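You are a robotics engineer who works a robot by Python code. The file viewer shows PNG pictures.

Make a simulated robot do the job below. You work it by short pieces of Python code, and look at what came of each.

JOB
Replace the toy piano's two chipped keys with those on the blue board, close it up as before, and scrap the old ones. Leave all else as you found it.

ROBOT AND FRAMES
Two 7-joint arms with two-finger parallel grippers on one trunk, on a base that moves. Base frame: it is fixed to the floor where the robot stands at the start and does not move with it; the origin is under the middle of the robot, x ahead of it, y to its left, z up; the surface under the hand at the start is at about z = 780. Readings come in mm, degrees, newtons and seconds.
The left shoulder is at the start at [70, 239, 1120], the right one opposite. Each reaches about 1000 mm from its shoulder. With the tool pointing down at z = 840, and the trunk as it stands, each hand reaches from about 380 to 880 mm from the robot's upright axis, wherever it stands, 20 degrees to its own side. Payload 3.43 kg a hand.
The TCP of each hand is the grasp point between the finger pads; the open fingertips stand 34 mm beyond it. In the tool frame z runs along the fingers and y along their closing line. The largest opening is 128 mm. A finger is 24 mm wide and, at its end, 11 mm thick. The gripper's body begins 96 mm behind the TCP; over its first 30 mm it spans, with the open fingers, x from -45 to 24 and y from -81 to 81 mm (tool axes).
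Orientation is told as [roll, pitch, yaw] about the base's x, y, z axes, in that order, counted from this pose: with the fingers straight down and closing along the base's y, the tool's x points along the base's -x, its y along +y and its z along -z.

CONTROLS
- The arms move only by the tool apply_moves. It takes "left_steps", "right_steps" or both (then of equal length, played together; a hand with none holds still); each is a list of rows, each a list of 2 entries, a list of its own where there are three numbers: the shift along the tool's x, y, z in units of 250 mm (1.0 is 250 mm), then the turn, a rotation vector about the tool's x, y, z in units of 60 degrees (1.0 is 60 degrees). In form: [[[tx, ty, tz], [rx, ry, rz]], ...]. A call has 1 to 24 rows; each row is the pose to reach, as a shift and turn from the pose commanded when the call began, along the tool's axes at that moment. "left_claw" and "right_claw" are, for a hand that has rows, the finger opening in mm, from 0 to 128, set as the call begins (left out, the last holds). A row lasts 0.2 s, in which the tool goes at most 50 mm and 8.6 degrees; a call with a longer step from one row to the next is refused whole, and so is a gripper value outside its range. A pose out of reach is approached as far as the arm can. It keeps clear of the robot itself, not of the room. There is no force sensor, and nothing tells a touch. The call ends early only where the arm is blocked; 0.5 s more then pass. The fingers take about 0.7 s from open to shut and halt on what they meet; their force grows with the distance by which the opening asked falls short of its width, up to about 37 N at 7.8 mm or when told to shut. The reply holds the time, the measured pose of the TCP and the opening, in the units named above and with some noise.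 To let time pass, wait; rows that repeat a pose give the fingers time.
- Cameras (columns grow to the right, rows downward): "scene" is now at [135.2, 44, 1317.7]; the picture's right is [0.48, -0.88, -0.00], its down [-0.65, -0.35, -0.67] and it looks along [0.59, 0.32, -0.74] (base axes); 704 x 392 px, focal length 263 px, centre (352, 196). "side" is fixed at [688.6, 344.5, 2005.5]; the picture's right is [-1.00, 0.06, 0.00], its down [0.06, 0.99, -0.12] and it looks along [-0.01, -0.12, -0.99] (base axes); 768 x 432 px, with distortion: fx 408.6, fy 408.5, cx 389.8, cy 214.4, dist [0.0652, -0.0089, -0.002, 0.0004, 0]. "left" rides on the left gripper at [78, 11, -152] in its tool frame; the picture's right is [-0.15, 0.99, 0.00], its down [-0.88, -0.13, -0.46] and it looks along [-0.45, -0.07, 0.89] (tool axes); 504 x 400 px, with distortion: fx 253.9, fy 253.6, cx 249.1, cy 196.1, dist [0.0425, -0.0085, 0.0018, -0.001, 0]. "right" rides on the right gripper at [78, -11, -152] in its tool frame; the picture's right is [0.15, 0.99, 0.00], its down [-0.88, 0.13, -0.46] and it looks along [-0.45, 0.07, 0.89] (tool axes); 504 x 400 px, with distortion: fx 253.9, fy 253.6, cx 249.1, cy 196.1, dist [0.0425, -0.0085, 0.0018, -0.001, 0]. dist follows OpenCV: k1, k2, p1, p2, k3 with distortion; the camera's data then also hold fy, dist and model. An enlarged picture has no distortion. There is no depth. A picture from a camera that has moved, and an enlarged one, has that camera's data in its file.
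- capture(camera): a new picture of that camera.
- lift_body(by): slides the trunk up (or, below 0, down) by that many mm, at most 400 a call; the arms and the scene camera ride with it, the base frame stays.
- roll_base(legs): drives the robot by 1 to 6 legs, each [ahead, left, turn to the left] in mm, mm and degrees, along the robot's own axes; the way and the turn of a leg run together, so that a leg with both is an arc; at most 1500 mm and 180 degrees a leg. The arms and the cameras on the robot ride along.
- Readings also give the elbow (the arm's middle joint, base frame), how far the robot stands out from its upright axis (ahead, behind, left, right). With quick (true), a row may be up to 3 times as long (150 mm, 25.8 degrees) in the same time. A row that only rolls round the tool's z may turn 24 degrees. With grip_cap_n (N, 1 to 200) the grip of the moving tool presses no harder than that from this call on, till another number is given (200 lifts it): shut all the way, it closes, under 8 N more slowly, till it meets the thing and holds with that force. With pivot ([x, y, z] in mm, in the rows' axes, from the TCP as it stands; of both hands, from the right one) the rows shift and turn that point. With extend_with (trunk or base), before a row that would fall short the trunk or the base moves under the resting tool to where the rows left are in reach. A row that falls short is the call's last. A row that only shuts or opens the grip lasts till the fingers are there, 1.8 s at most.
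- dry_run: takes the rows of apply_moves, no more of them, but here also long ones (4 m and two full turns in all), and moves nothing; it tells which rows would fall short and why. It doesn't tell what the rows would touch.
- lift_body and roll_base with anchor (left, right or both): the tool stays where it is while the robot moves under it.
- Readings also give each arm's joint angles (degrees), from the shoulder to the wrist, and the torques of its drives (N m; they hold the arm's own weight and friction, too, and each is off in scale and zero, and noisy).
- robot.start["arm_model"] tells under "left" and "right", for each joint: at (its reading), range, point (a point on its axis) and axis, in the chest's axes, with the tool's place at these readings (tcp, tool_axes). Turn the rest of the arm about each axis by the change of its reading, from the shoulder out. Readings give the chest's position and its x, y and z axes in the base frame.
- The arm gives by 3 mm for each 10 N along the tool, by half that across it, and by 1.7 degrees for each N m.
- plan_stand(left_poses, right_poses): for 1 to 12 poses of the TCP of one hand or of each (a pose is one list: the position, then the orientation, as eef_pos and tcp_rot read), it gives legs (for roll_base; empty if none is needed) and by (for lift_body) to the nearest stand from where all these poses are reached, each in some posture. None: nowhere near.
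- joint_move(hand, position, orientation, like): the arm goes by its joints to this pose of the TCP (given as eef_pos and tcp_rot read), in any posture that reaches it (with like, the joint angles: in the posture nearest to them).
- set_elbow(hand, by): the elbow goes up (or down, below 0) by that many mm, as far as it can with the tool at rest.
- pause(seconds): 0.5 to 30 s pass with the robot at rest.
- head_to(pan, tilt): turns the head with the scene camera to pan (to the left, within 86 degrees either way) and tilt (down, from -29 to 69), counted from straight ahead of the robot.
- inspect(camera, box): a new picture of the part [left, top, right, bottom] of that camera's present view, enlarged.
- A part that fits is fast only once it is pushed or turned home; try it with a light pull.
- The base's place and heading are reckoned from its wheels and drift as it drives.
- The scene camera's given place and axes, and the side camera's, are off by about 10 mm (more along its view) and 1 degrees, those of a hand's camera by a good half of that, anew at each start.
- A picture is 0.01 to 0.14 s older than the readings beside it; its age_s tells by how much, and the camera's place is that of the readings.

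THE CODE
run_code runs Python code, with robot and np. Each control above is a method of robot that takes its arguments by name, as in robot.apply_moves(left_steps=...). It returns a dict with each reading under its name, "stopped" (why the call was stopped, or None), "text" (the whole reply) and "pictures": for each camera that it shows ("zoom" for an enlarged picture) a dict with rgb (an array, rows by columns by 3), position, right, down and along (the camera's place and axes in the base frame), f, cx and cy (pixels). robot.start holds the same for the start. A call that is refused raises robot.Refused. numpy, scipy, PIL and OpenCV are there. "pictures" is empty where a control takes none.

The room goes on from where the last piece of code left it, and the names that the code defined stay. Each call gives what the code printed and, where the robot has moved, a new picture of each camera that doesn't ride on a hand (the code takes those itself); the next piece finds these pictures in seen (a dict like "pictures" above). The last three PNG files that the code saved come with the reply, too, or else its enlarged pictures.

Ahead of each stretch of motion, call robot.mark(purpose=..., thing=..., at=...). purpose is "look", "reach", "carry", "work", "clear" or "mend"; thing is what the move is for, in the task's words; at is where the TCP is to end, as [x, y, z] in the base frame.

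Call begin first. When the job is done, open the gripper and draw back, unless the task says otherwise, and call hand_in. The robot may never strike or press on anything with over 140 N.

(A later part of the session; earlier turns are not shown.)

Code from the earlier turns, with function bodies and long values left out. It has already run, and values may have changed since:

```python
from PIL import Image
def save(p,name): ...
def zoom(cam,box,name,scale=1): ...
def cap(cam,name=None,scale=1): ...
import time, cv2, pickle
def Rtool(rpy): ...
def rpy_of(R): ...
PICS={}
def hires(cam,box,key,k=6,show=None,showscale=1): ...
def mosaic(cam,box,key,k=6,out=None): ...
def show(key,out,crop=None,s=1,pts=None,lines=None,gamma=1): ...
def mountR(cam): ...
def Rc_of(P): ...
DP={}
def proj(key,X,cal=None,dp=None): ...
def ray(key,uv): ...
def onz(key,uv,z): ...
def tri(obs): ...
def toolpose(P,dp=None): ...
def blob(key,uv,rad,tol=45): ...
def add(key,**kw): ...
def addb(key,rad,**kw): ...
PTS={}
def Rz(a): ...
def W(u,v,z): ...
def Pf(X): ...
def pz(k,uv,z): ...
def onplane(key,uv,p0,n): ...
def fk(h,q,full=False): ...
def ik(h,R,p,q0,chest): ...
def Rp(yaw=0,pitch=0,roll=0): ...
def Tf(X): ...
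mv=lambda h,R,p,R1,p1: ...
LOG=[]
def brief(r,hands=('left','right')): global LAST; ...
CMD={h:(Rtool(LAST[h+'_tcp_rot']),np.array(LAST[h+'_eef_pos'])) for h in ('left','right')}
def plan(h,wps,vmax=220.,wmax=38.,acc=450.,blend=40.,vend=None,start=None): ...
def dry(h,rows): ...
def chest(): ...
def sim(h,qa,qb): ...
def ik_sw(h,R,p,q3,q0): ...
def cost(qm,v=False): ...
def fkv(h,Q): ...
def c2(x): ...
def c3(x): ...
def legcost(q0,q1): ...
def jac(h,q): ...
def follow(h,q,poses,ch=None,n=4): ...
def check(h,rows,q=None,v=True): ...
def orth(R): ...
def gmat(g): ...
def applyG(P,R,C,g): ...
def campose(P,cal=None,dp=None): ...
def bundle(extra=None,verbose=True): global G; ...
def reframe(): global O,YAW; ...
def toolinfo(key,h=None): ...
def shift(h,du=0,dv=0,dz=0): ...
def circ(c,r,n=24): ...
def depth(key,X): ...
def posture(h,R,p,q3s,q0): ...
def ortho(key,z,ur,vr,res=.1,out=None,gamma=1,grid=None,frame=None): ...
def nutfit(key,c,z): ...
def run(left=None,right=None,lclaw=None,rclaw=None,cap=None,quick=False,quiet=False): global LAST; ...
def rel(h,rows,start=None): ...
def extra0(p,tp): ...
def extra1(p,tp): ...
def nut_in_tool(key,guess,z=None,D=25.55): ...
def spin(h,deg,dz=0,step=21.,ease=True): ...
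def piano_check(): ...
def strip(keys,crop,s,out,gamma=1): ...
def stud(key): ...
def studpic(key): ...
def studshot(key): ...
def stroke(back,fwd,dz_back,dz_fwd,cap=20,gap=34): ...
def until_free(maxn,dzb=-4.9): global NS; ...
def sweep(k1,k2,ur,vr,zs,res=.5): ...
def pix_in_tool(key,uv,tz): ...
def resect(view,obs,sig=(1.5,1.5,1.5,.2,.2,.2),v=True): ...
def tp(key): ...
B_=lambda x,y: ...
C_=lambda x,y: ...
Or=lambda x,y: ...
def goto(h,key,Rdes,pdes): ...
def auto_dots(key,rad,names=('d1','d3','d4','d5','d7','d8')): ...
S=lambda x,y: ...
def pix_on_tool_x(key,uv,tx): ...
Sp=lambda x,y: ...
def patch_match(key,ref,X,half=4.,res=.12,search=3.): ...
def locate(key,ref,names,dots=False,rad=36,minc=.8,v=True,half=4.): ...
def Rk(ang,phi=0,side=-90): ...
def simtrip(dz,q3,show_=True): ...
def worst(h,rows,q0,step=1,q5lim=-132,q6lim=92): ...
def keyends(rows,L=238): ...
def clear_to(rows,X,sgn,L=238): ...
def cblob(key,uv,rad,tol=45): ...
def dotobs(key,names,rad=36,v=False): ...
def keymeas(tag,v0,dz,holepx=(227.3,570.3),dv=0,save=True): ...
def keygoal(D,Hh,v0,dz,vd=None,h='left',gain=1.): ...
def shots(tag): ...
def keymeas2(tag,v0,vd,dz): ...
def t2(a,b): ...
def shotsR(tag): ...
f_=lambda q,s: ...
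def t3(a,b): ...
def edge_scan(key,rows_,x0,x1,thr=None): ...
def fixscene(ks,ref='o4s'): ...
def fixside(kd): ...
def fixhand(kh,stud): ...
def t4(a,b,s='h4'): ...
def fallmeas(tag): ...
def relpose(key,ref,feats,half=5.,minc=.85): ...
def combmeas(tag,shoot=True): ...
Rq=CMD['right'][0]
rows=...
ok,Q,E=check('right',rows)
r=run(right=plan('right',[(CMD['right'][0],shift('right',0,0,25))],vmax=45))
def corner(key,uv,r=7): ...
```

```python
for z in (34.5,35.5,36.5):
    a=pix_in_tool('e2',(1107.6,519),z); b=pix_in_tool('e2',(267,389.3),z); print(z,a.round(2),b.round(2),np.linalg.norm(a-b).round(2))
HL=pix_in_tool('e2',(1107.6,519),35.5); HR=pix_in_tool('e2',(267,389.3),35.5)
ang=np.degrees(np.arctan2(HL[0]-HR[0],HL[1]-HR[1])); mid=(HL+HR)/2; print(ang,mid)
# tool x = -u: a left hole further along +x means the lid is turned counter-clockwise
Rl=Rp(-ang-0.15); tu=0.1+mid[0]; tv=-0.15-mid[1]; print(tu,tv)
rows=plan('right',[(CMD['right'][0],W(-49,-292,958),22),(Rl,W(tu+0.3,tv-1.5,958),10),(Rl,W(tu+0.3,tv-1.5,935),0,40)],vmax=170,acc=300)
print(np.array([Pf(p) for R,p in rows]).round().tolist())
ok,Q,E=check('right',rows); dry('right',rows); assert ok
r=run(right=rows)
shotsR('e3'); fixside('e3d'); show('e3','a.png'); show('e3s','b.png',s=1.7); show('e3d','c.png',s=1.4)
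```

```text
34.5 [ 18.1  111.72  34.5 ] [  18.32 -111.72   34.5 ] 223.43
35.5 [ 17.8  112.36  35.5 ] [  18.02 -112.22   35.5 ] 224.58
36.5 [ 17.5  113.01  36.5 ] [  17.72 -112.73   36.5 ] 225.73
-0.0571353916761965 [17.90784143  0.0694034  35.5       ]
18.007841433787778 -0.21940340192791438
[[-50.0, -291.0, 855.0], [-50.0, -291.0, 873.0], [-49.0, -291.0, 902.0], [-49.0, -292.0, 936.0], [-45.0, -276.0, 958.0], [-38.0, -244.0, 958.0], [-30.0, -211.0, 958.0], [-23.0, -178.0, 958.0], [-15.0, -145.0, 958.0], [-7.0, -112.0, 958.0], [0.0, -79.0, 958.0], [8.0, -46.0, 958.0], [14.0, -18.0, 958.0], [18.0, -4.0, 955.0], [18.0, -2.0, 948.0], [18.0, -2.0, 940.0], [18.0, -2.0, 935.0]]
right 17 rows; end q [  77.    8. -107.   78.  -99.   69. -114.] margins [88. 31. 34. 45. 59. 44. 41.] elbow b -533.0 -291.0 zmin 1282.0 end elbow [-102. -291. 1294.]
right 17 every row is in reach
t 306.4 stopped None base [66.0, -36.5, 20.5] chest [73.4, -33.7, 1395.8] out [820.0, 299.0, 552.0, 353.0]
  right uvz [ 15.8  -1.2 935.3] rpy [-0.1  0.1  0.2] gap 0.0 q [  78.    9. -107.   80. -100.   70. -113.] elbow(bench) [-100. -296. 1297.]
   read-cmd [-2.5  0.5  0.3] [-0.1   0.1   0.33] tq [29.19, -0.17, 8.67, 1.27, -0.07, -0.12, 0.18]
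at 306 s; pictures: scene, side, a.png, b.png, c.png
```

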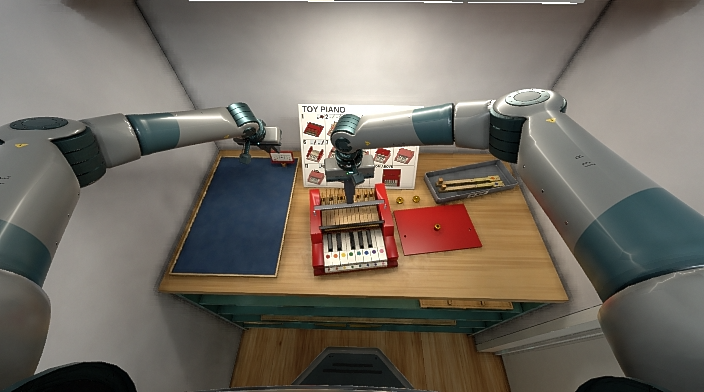

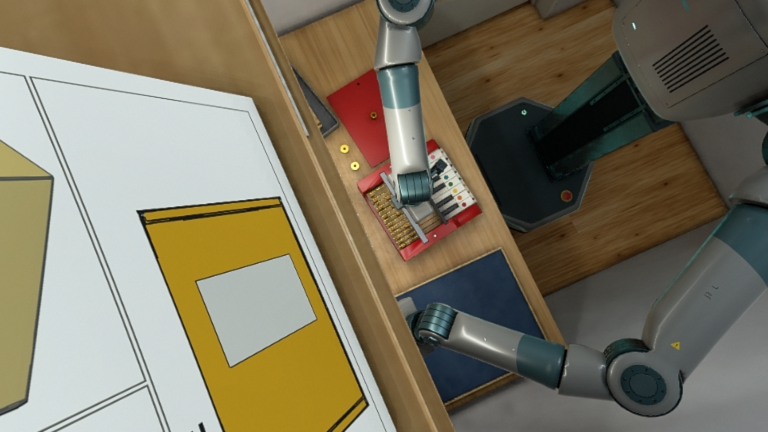

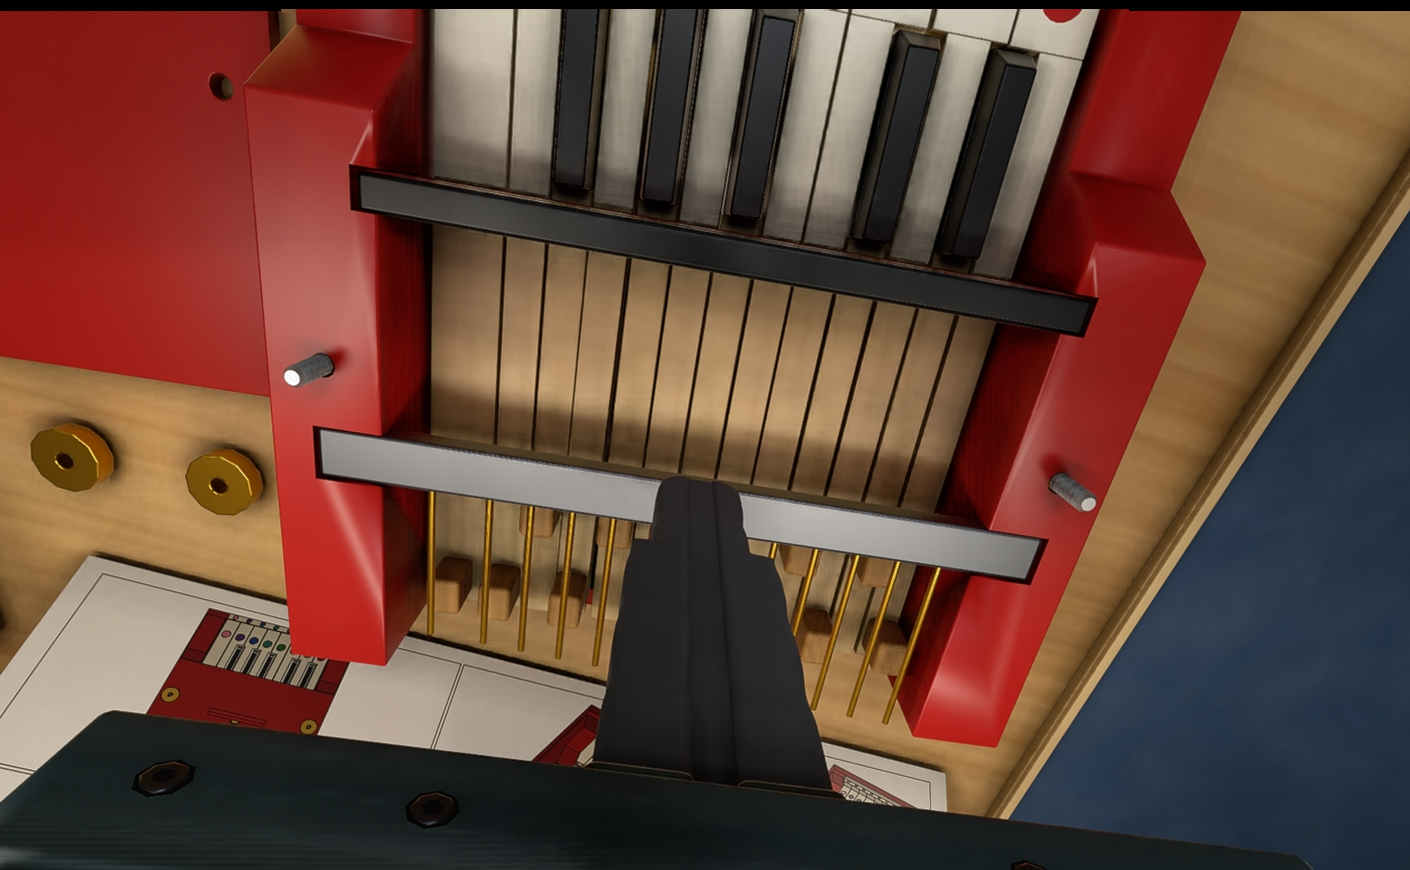

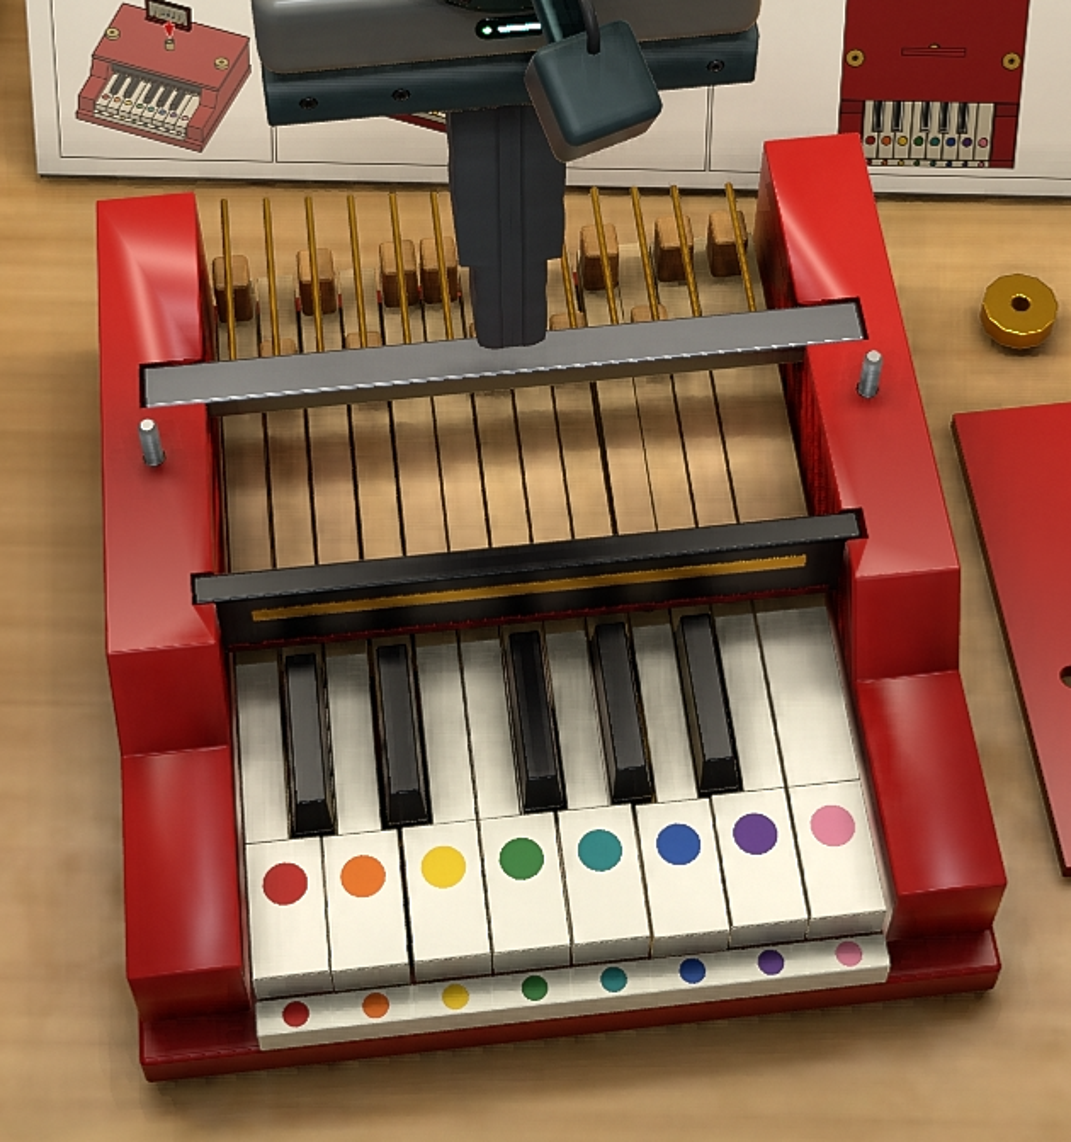

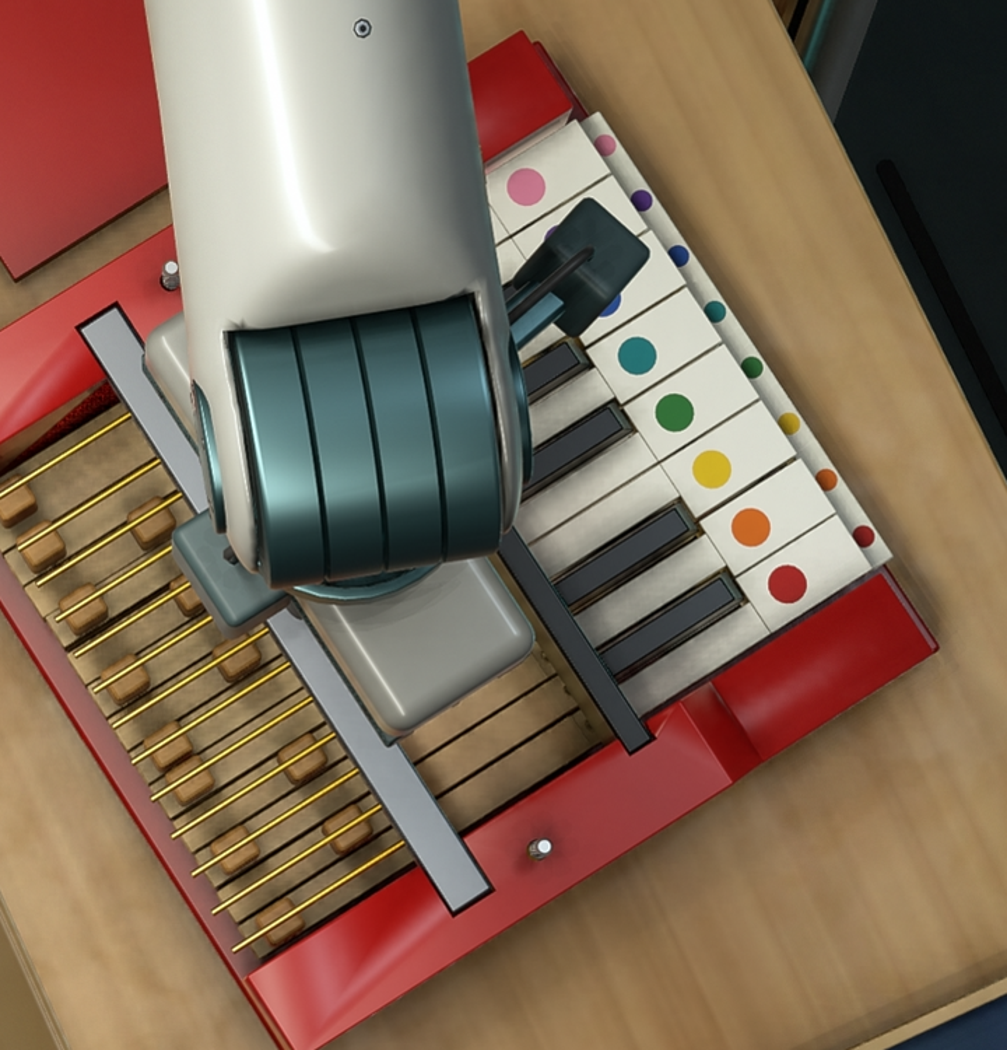

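```python
fixscene('e3s')
mosaic('scene',[385,150,530,268],'p2s',k=6); DP['p2s']=DP['e3s'].copy()
P=mosaic('side',[285,55,430,180],'p2d',k=6); P['view']='sd'
show('p2s','a.png',s=1.6); show('p2d','b.png',s=1.6,gamma=.8)
a=ortho('p2d',790,(-150,120),(-450,-120),res=.4,grid=20); b=ortho('p1d',790,(-150,120),(-450,-120),res=.4,grid=20)
Image.fromarray(np.hstack([a,b])).save('c.png')
print(LOG[-1]['text'])
```

```text
scene 10 0.45
t: 306.4
left_eef_pos: [708.4, 513.8, 945.0]
left_tcp_rot: [-0.2, -30.0, 20.3]
left_finger_gap: 21.6
left_joint angles: [73.1, 37.0, -99.5, 75.0, -125.2, 47.0, -124.5]
left_joint torques: [25.41, 2.65, 6.33, 1.75, -0.67, -0.3, 0.22]
left_elbow: [292.0, 548.1, 1287.0]
right_eef_pos: [628.2, 190.8, 935.3]
right_tcp_rot: [-0.1, 0.1, 28.4]
right_finger_gap: 0.0
right_joint angles: [77.7, 9.1, -106.8, 80.1, -99.6, 69.8, -113.4]
right_joint torques: [29.19, -0.17, 8.67, 1.27, -0.07, -0.12, 0.18]
right_elbow: [622.2, -128.4, 1296.6]
right joints allow a turn about the tool's z of: [320.0, -50.0]
trunk travel left (down, up): [-876.0, 64.0]
robot x, y, heading: [66.0, -36.5, 20.5]
stands out: [820.0, 299.0, 552.0, 353.0]
chest position: [73.4, -33.7, 1395.8]
chest axes: [[0.9374, 0.3483, -0.0049], [-0.3483, 0.9374, -0.0011], [0.0042, 0.0028, 1.0]]
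head pan, tilt: [0.1, 54.9]
at 306 s; pictures: a.png, b.png, c.png
```

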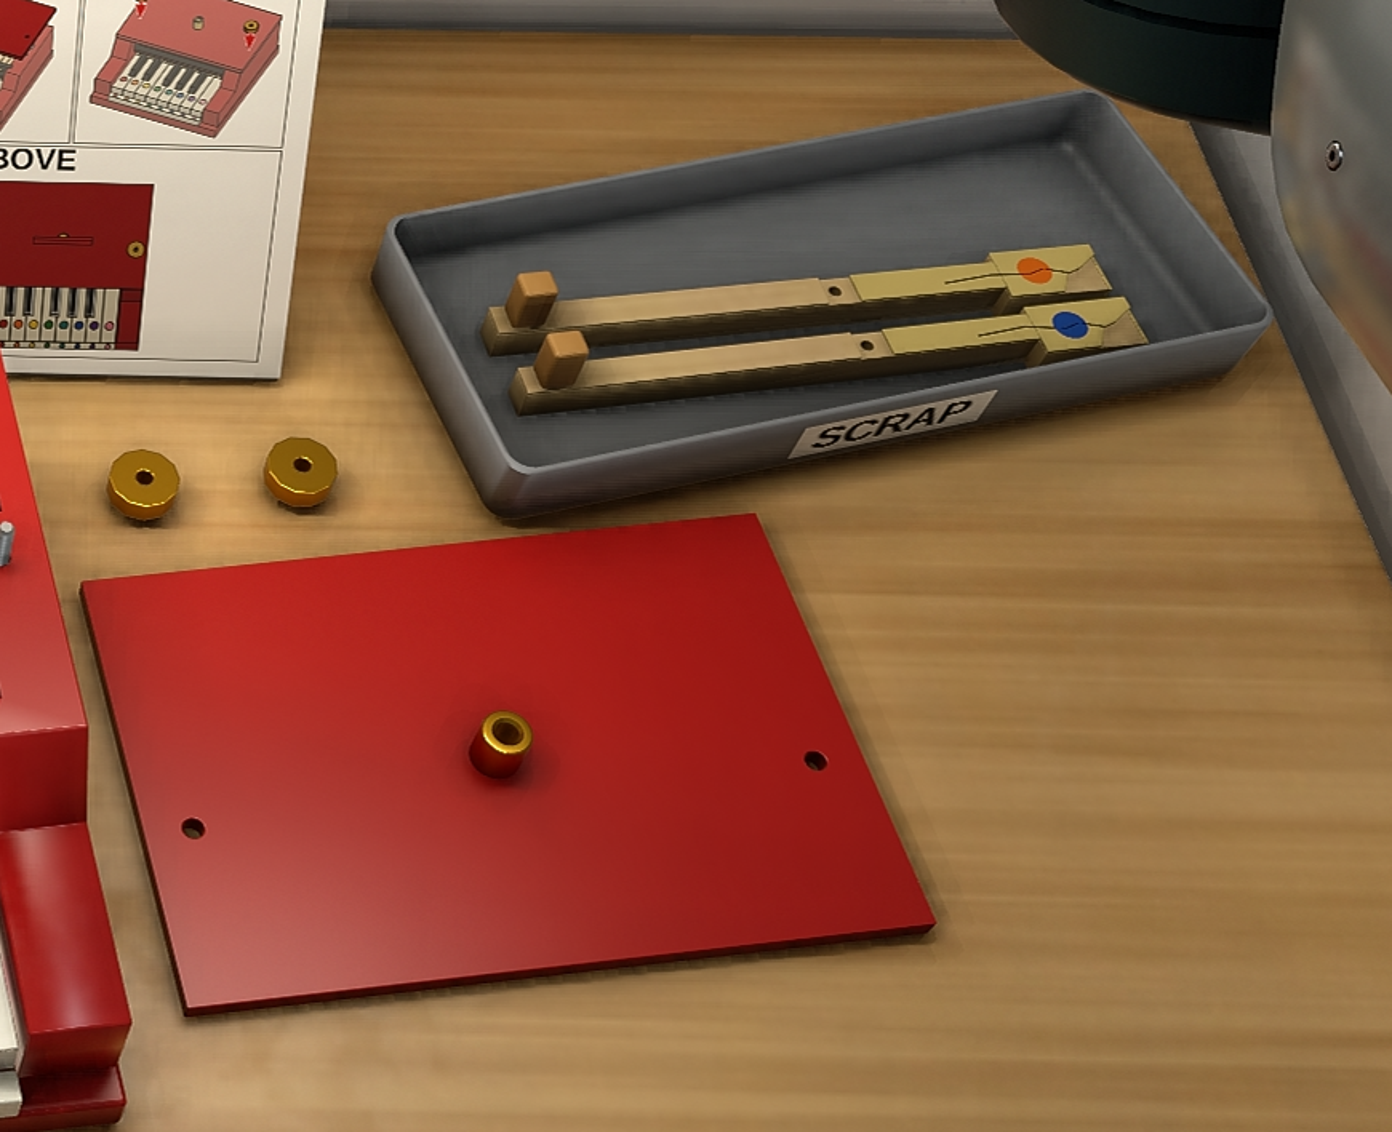

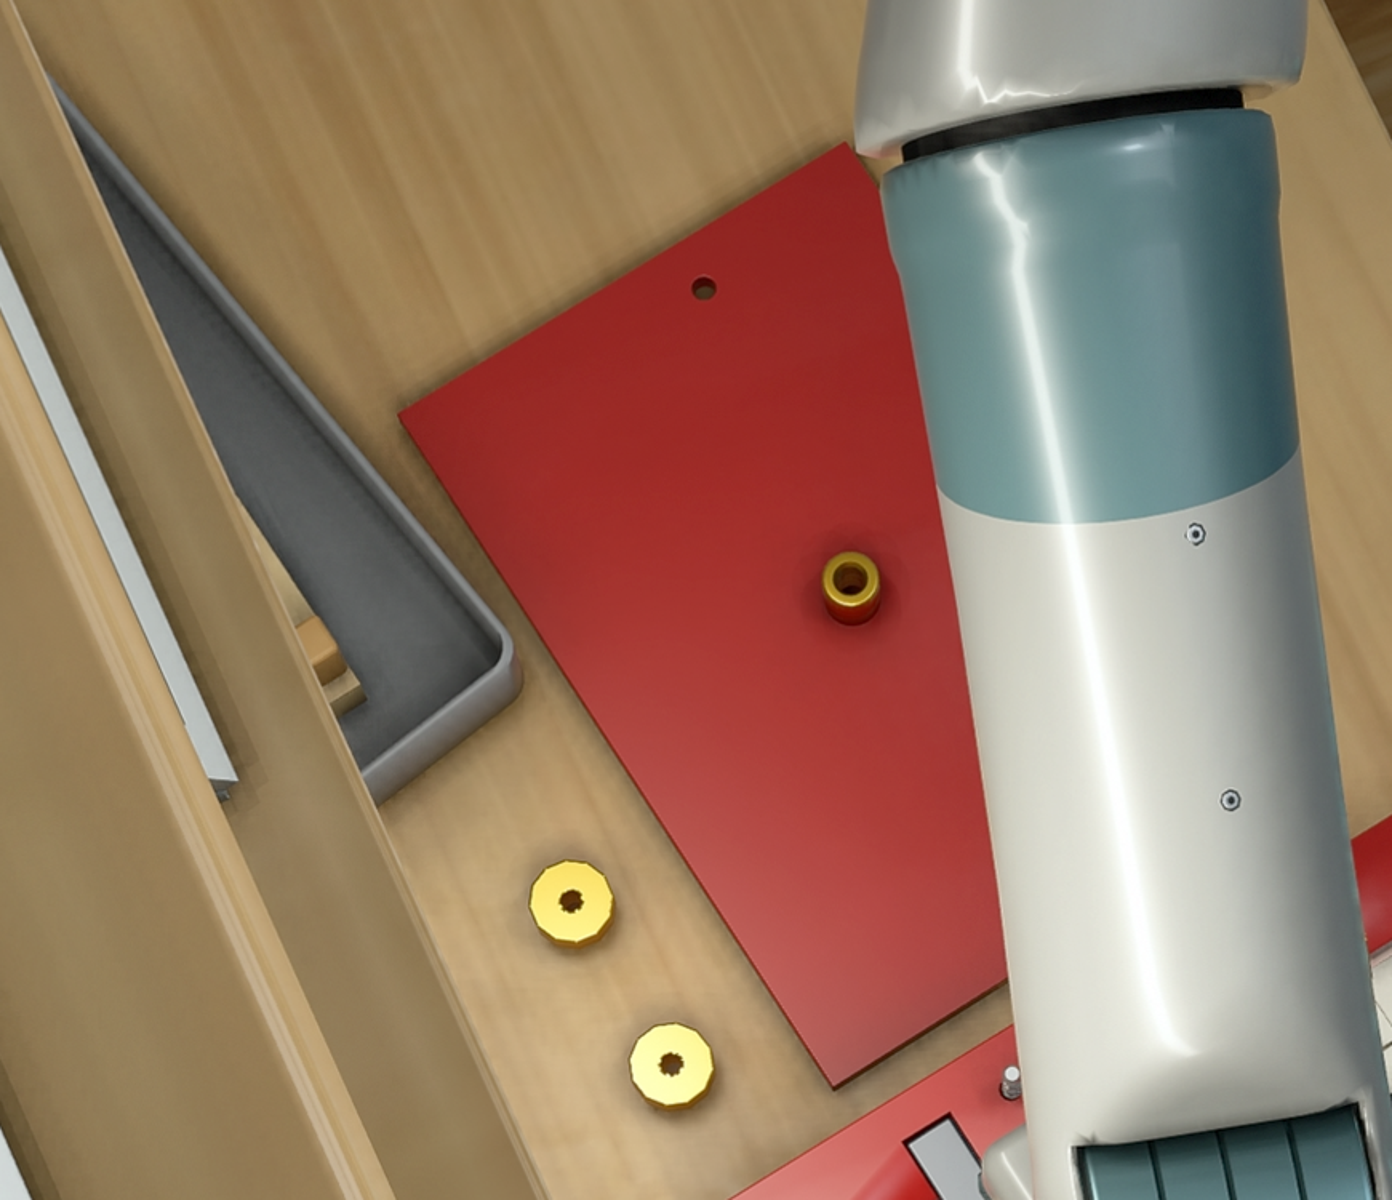

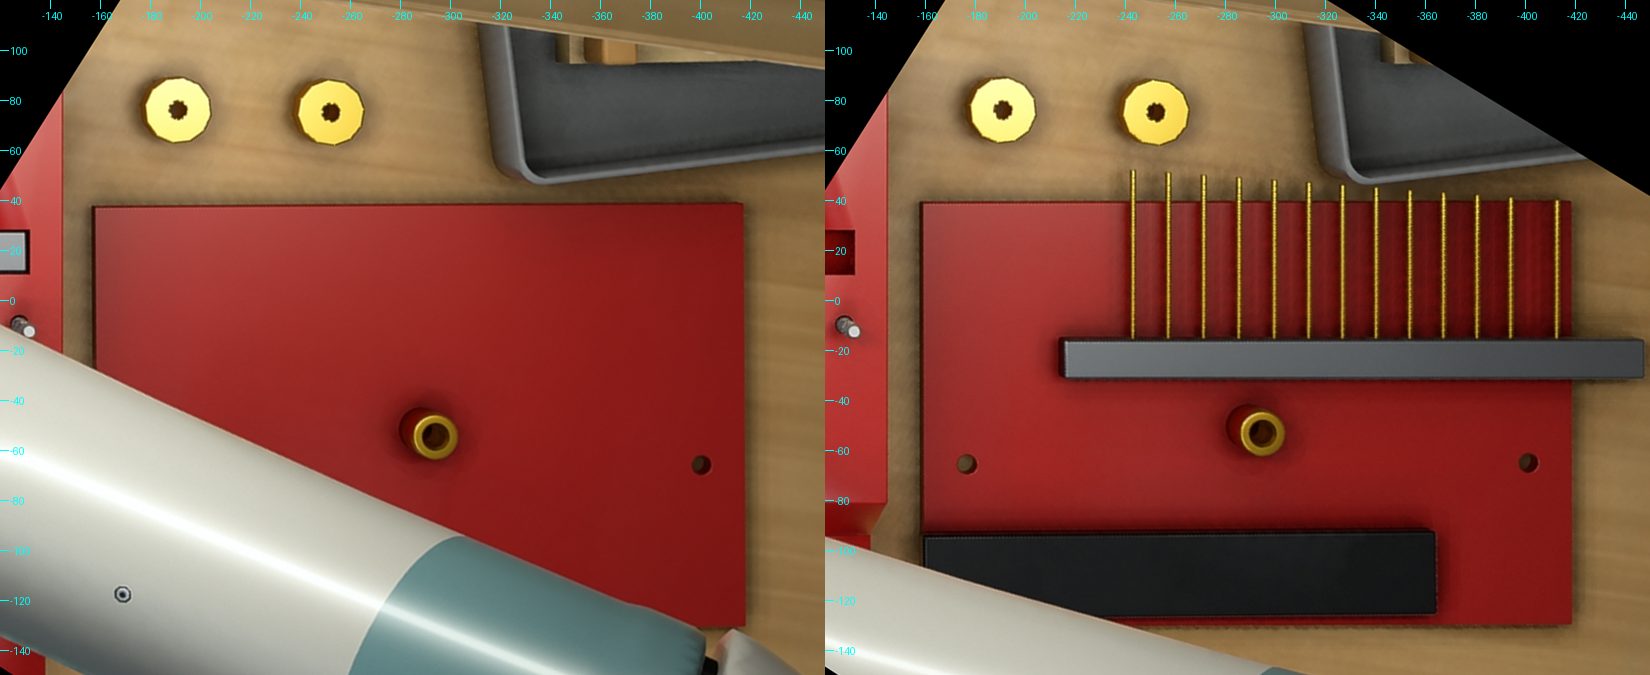

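```python
robot.mark(purpose='mend',thing='lid that slipped back onto the bench',at=W(-51.8,-287.9,825.5).round().tolist())
rows=plan('right',[(Rp(0.1),W(5,-100,945),40),(Rp(0.1),W(-52.5,-289.8,925),35),(Rp(0.1),W(-52.5,-289.8,858),5,150),(Rp(0.1),W(-52.5,-289.8,824.0),0,55)])
ok,Q,E=check('right',rows); assert ok
r=run(right=rows,rclaw=28)
mosaic('right',[20,0,490,290],'e4',k=3,out='a.png'); Rt,pt=tp('e4')
```

```text
right 14 rows; end q [  70.   38. -113.   86. -106.   55. -132.] margins [91. 33. 34. 47. 58. 45. 40.] elbow b -522.0 -299.0 zmin 1263.0 end elbow [-188. -500. 1263.]
t 310.0 stopped None base [66.0, -36.5, 20.5] chest [72.8, -34.9, 1393.3] out [820.0, 299.0, 551.0, 571.0]
  right uvz [ -51.6 -290.5  825.3] rpy [-0.1  0.1  0.2] gap 28.0 q [  71.   39. -113.   87. -106.   55. -131.] elbow(bench) [-190. -501. 1265.]
   read-cmd [ 0.9 -0.7  1.3] [-0.1   0.1   0.14] tq [24.81, 3.02, 7.96, 1.46, -0.06, 0.1, 0.12]
tool [ -50.12 -289.19  825.2 ] [-0.03 -0.01  0.21] cmd [ -52.5 -289.8  824. ]
at 310 s; pictures: scene, side, a.png
```

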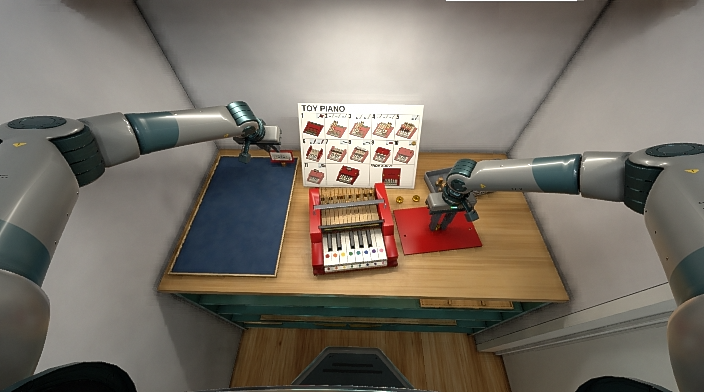

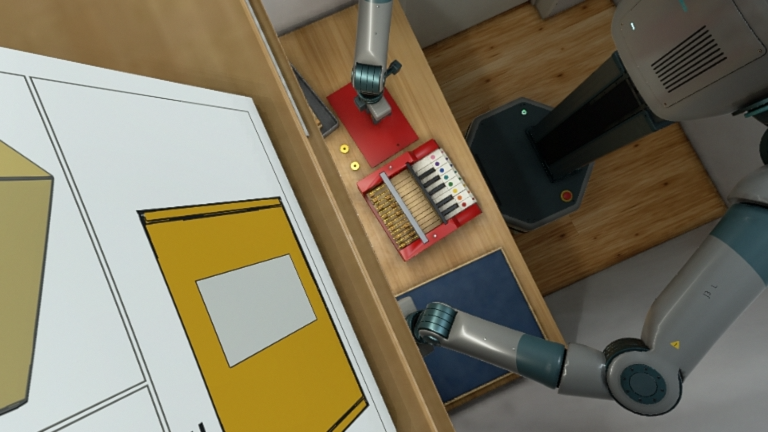

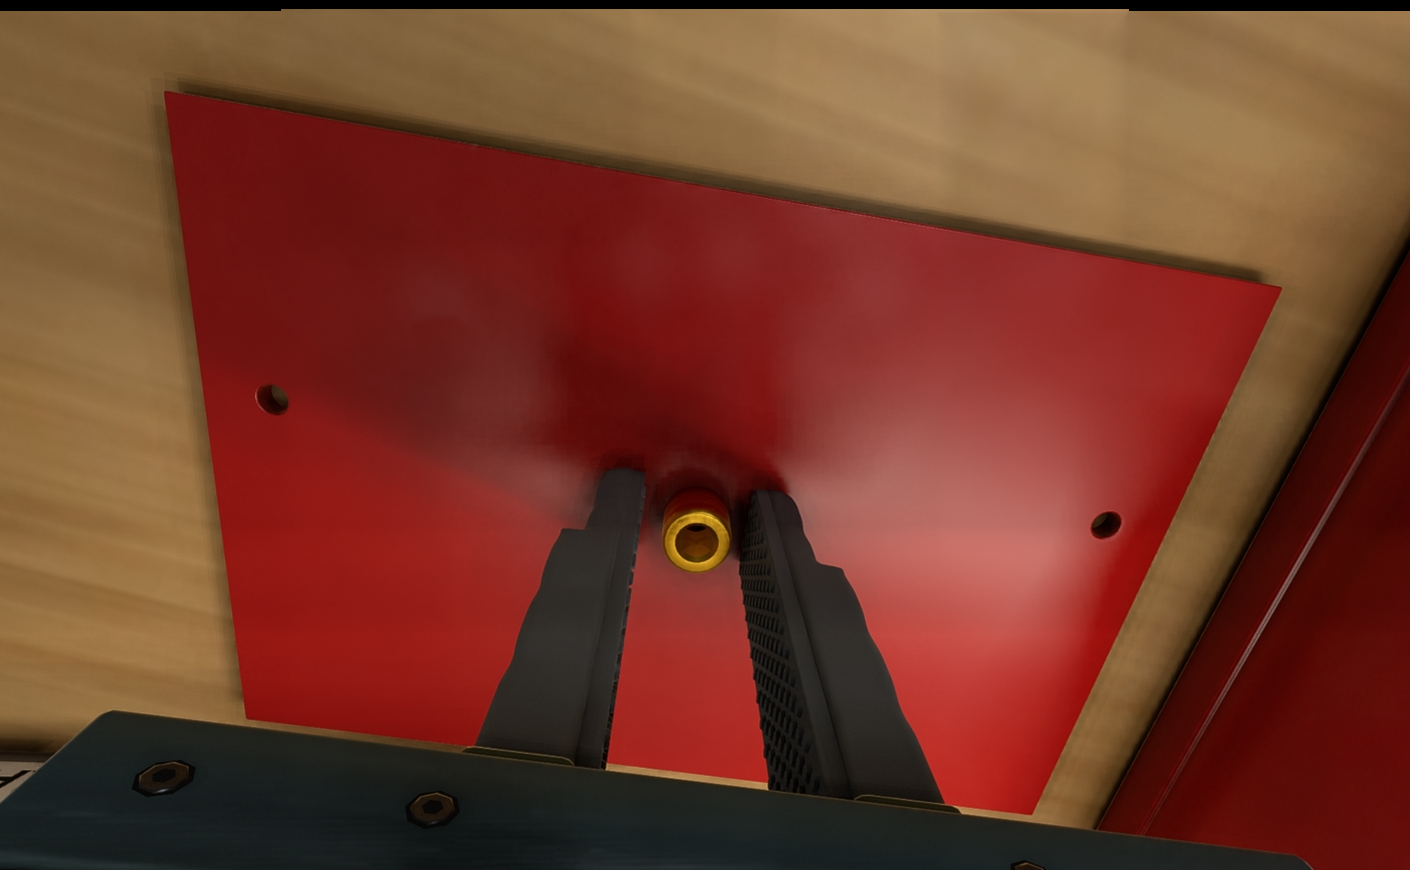

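```python
r=run(right=[CMD['right']]*2,rclaw=0,cap=200)
mosaic('right',[20,0,490,290],'e5',k=3)
assert 16<r['right_finger_gap']<19.5
robot.mark(purpose='carry',thing='lid onto the two studs',at=W(15.3,0,912.5).round().tolist())
r=run(right=plan('right',[(CMD['right'][0],W(-53,-288,950))],vmax=70,acc=150))
mosaic('right',[20,0,490,290],'e6',k=3,out='a.png')
for k in ('e5','e6'): print(k,[corner(k,q).round(1).tolist() for q in [(164,91),(1280,287)]])
```

```text
t 310.8 stopped None base [66.0, -36.5, 20.5] chest [72.8, -34.9, 1393.3] out [820.0, 299.0, 551.0, 570.0]
  right uvz [ -51.1 -289.4  824.1] rpy [-0.1  0.1  0.2] gap 17.8 q [  71.   39. -113.   87. -106.   55. -131.] elbow(bench) [-190. -501. 1265.]
   read-cmd [1.4 0.4 0.1] [-0.1   0.1   0.14] tq [25.34, 3.6, 7.76, 1.11, 0.12, -0.09, 0.07]
t 313.7 stopped None base [66.0, -36.5, 20.5] chest [73.1, -35.1, 1393.6] out [821.0, 299.0, 551.0, 601.0]
  right uvz [ -52.5 -286.   948.5] rpy [-0.1  0.1  0.2] gap 17.8 q [  82.   44. -112.  101. -102.   65. -128.] elbow(bench) [-196. -537. 1338.]
   read-cmd [ 0.5  2.  -1.5] [-0.1   0.1   0.14] tq [26.06, 1.83, 9.83, 0.88, 0.14, 0.02, 0.07]
e5 [[160.3000030517578, 88.80000305175781], [1279.5, 286.20001220703125]]
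e6 [[160.1999969482422, 88.5999984741211], [1280.0, 287.0]]
at 314 s; pictures: scene, side, a.png
```

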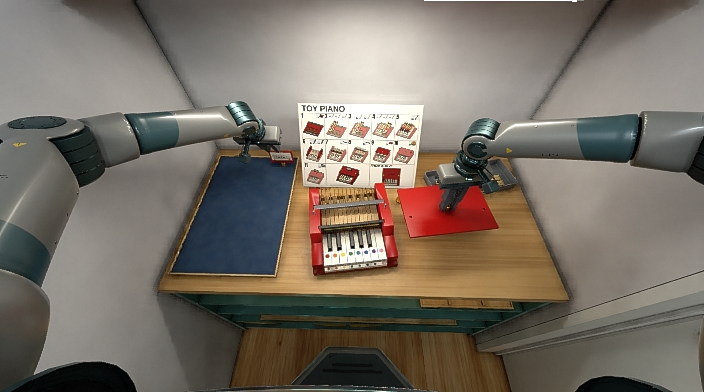

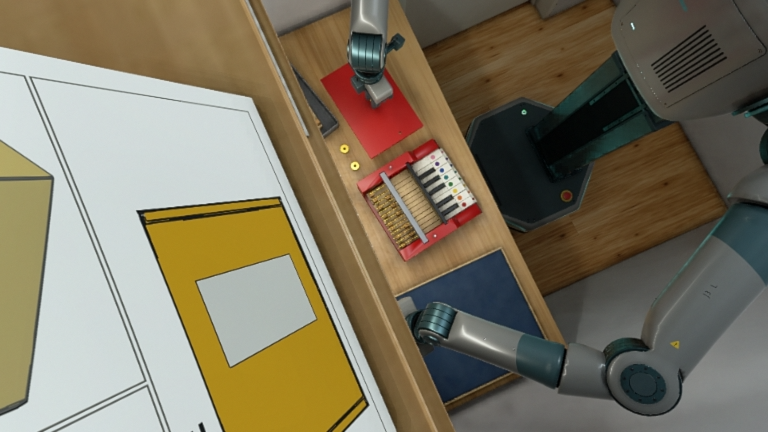

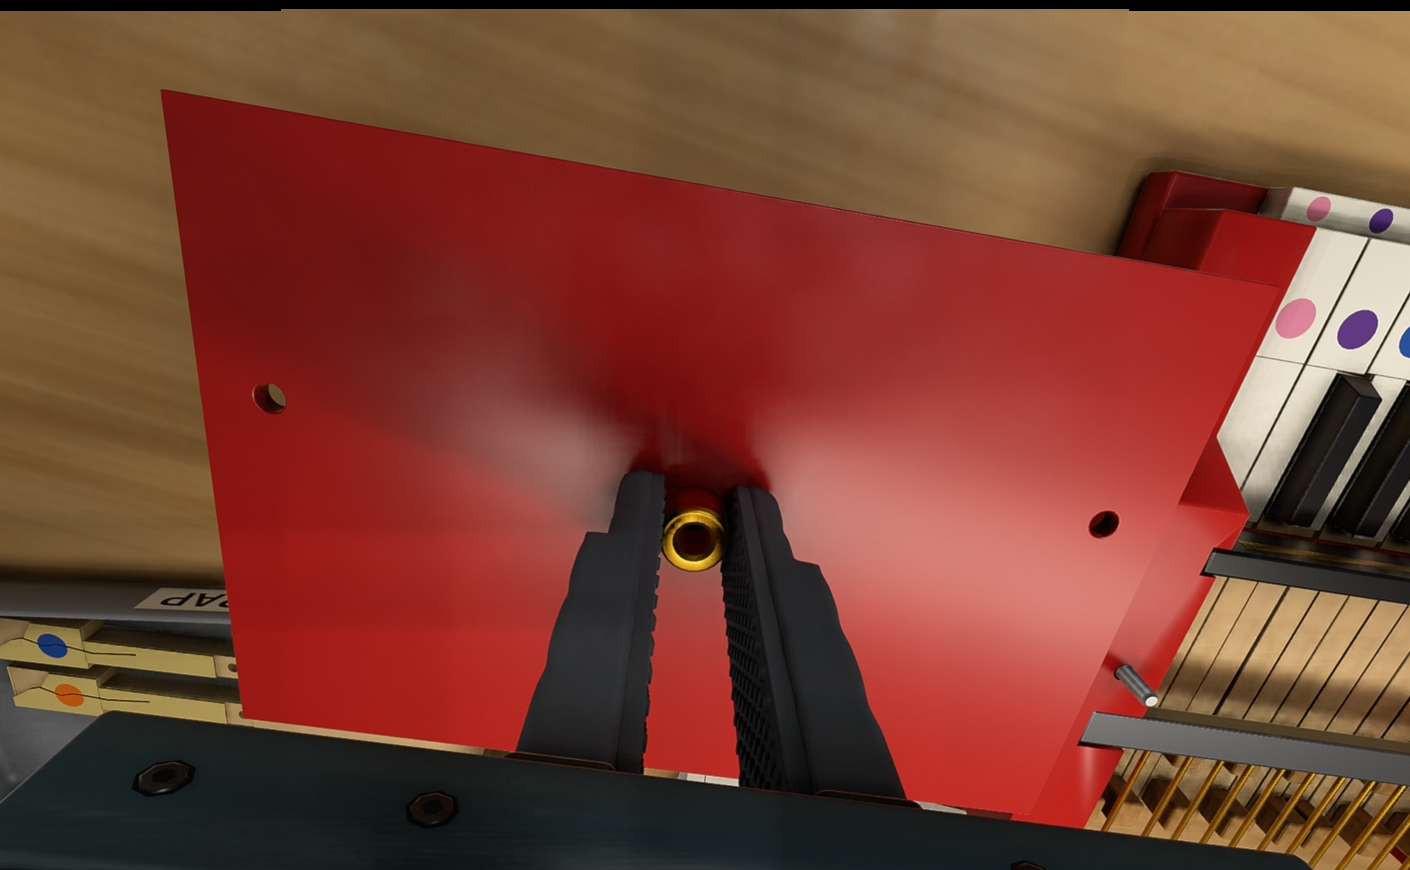

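```python
HL=pix_in_tool('e6',(1104,524.2),35.5); HR=pix_in_tool('e6',(269.4,398),35.5); print(HL,HR,np.linalg.norm(HL-HR))
ang=np.degrees(np.arctan2(HL[0]-HR[0],HL[1]-HR[1])); mid=(HL+HR)/2; print(ang,mid)
DP['e3']=np.zeros(6); obs=[('e3',PTS[n],cblob('e3',q,22,tol=70)[0]) for n,q in (('studL',(1088,504)),('studR',(292,377)))]
resect('e3',obs); Rt3,pt3=tp('e3'); off=Pf(pt3)-np.array([18.31,-1.72,935]); print('true-cmd at last hover',off.round(2))
Rl=Rp(-ang-0.2); tu=0.1+mid[0]-off[0]; tv=-0.15-mid[1]-off[1]; print(tu,tv)
rows=plan('right',[(Rl,W(tu,tv,952),8),(Rl,W(tu,tv,935.5-off[2]),0,25)],vmax=110,acc=200)
ok,Q,E=check('right',rows); assert ok
r=run(right=rows)
shotsR('e7'); fixside('e7d'); show('e7','a.png'); show('e7s','b.png',s=1.7); show('e7d','c.png',s=1.4)
```

```text
[ 16.18641875 111.99895775  35.5       ] [  15.86194245 -111.81683441   35.5       ] 223.81602736968418
0.08306433390124332 [16.0241806   0.09106167 35.5       ]
resect e3 [ 1.06 -0.19 -0.01  0.01  0.06  0.08] res [[0.0, 0.1], [0.1, -0.1]]
tool [ 18.19  -0.4  936.53] [-0.05 -0.01  0.26] cmd [ -53. -288.  950.]
true-cmd at last hover [-0.12  1.32  1.53]
16.24359297176997 -1.5561839692959138
right 20 rows; end q [  78.    9. -107.   79.  -99.   69. -114.] margins [88. 32. 35. 44. 63. 45. 44.] elbow b -533.0 -291.0 zmin 1294.0 end elbow [-101. -291. 1294.]
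t 319.0 stopped None base [66.0, -36.5, 20.5] chest [74.6, -33.0, 1393.8] out [821.0, 299.0, 553.0, 354.0]
  right uvz [ 15.6  -0.3 934.1] rpy [ 0.   0.  -0.3] gap 17.8 q [  78.    9. -107.   81. -100.   70. -112.] elbow(bench) [-100. -298. 1292.]
   read-cmd [-0.7  1.3  0.1] [-0.   -0.    0.02] tq [30.72, -0.54, 9.69, 1.33, 0.04, -0.07, 0.13]
at 319 s; pictures: scene, side, a.png, b.png, c.png
```

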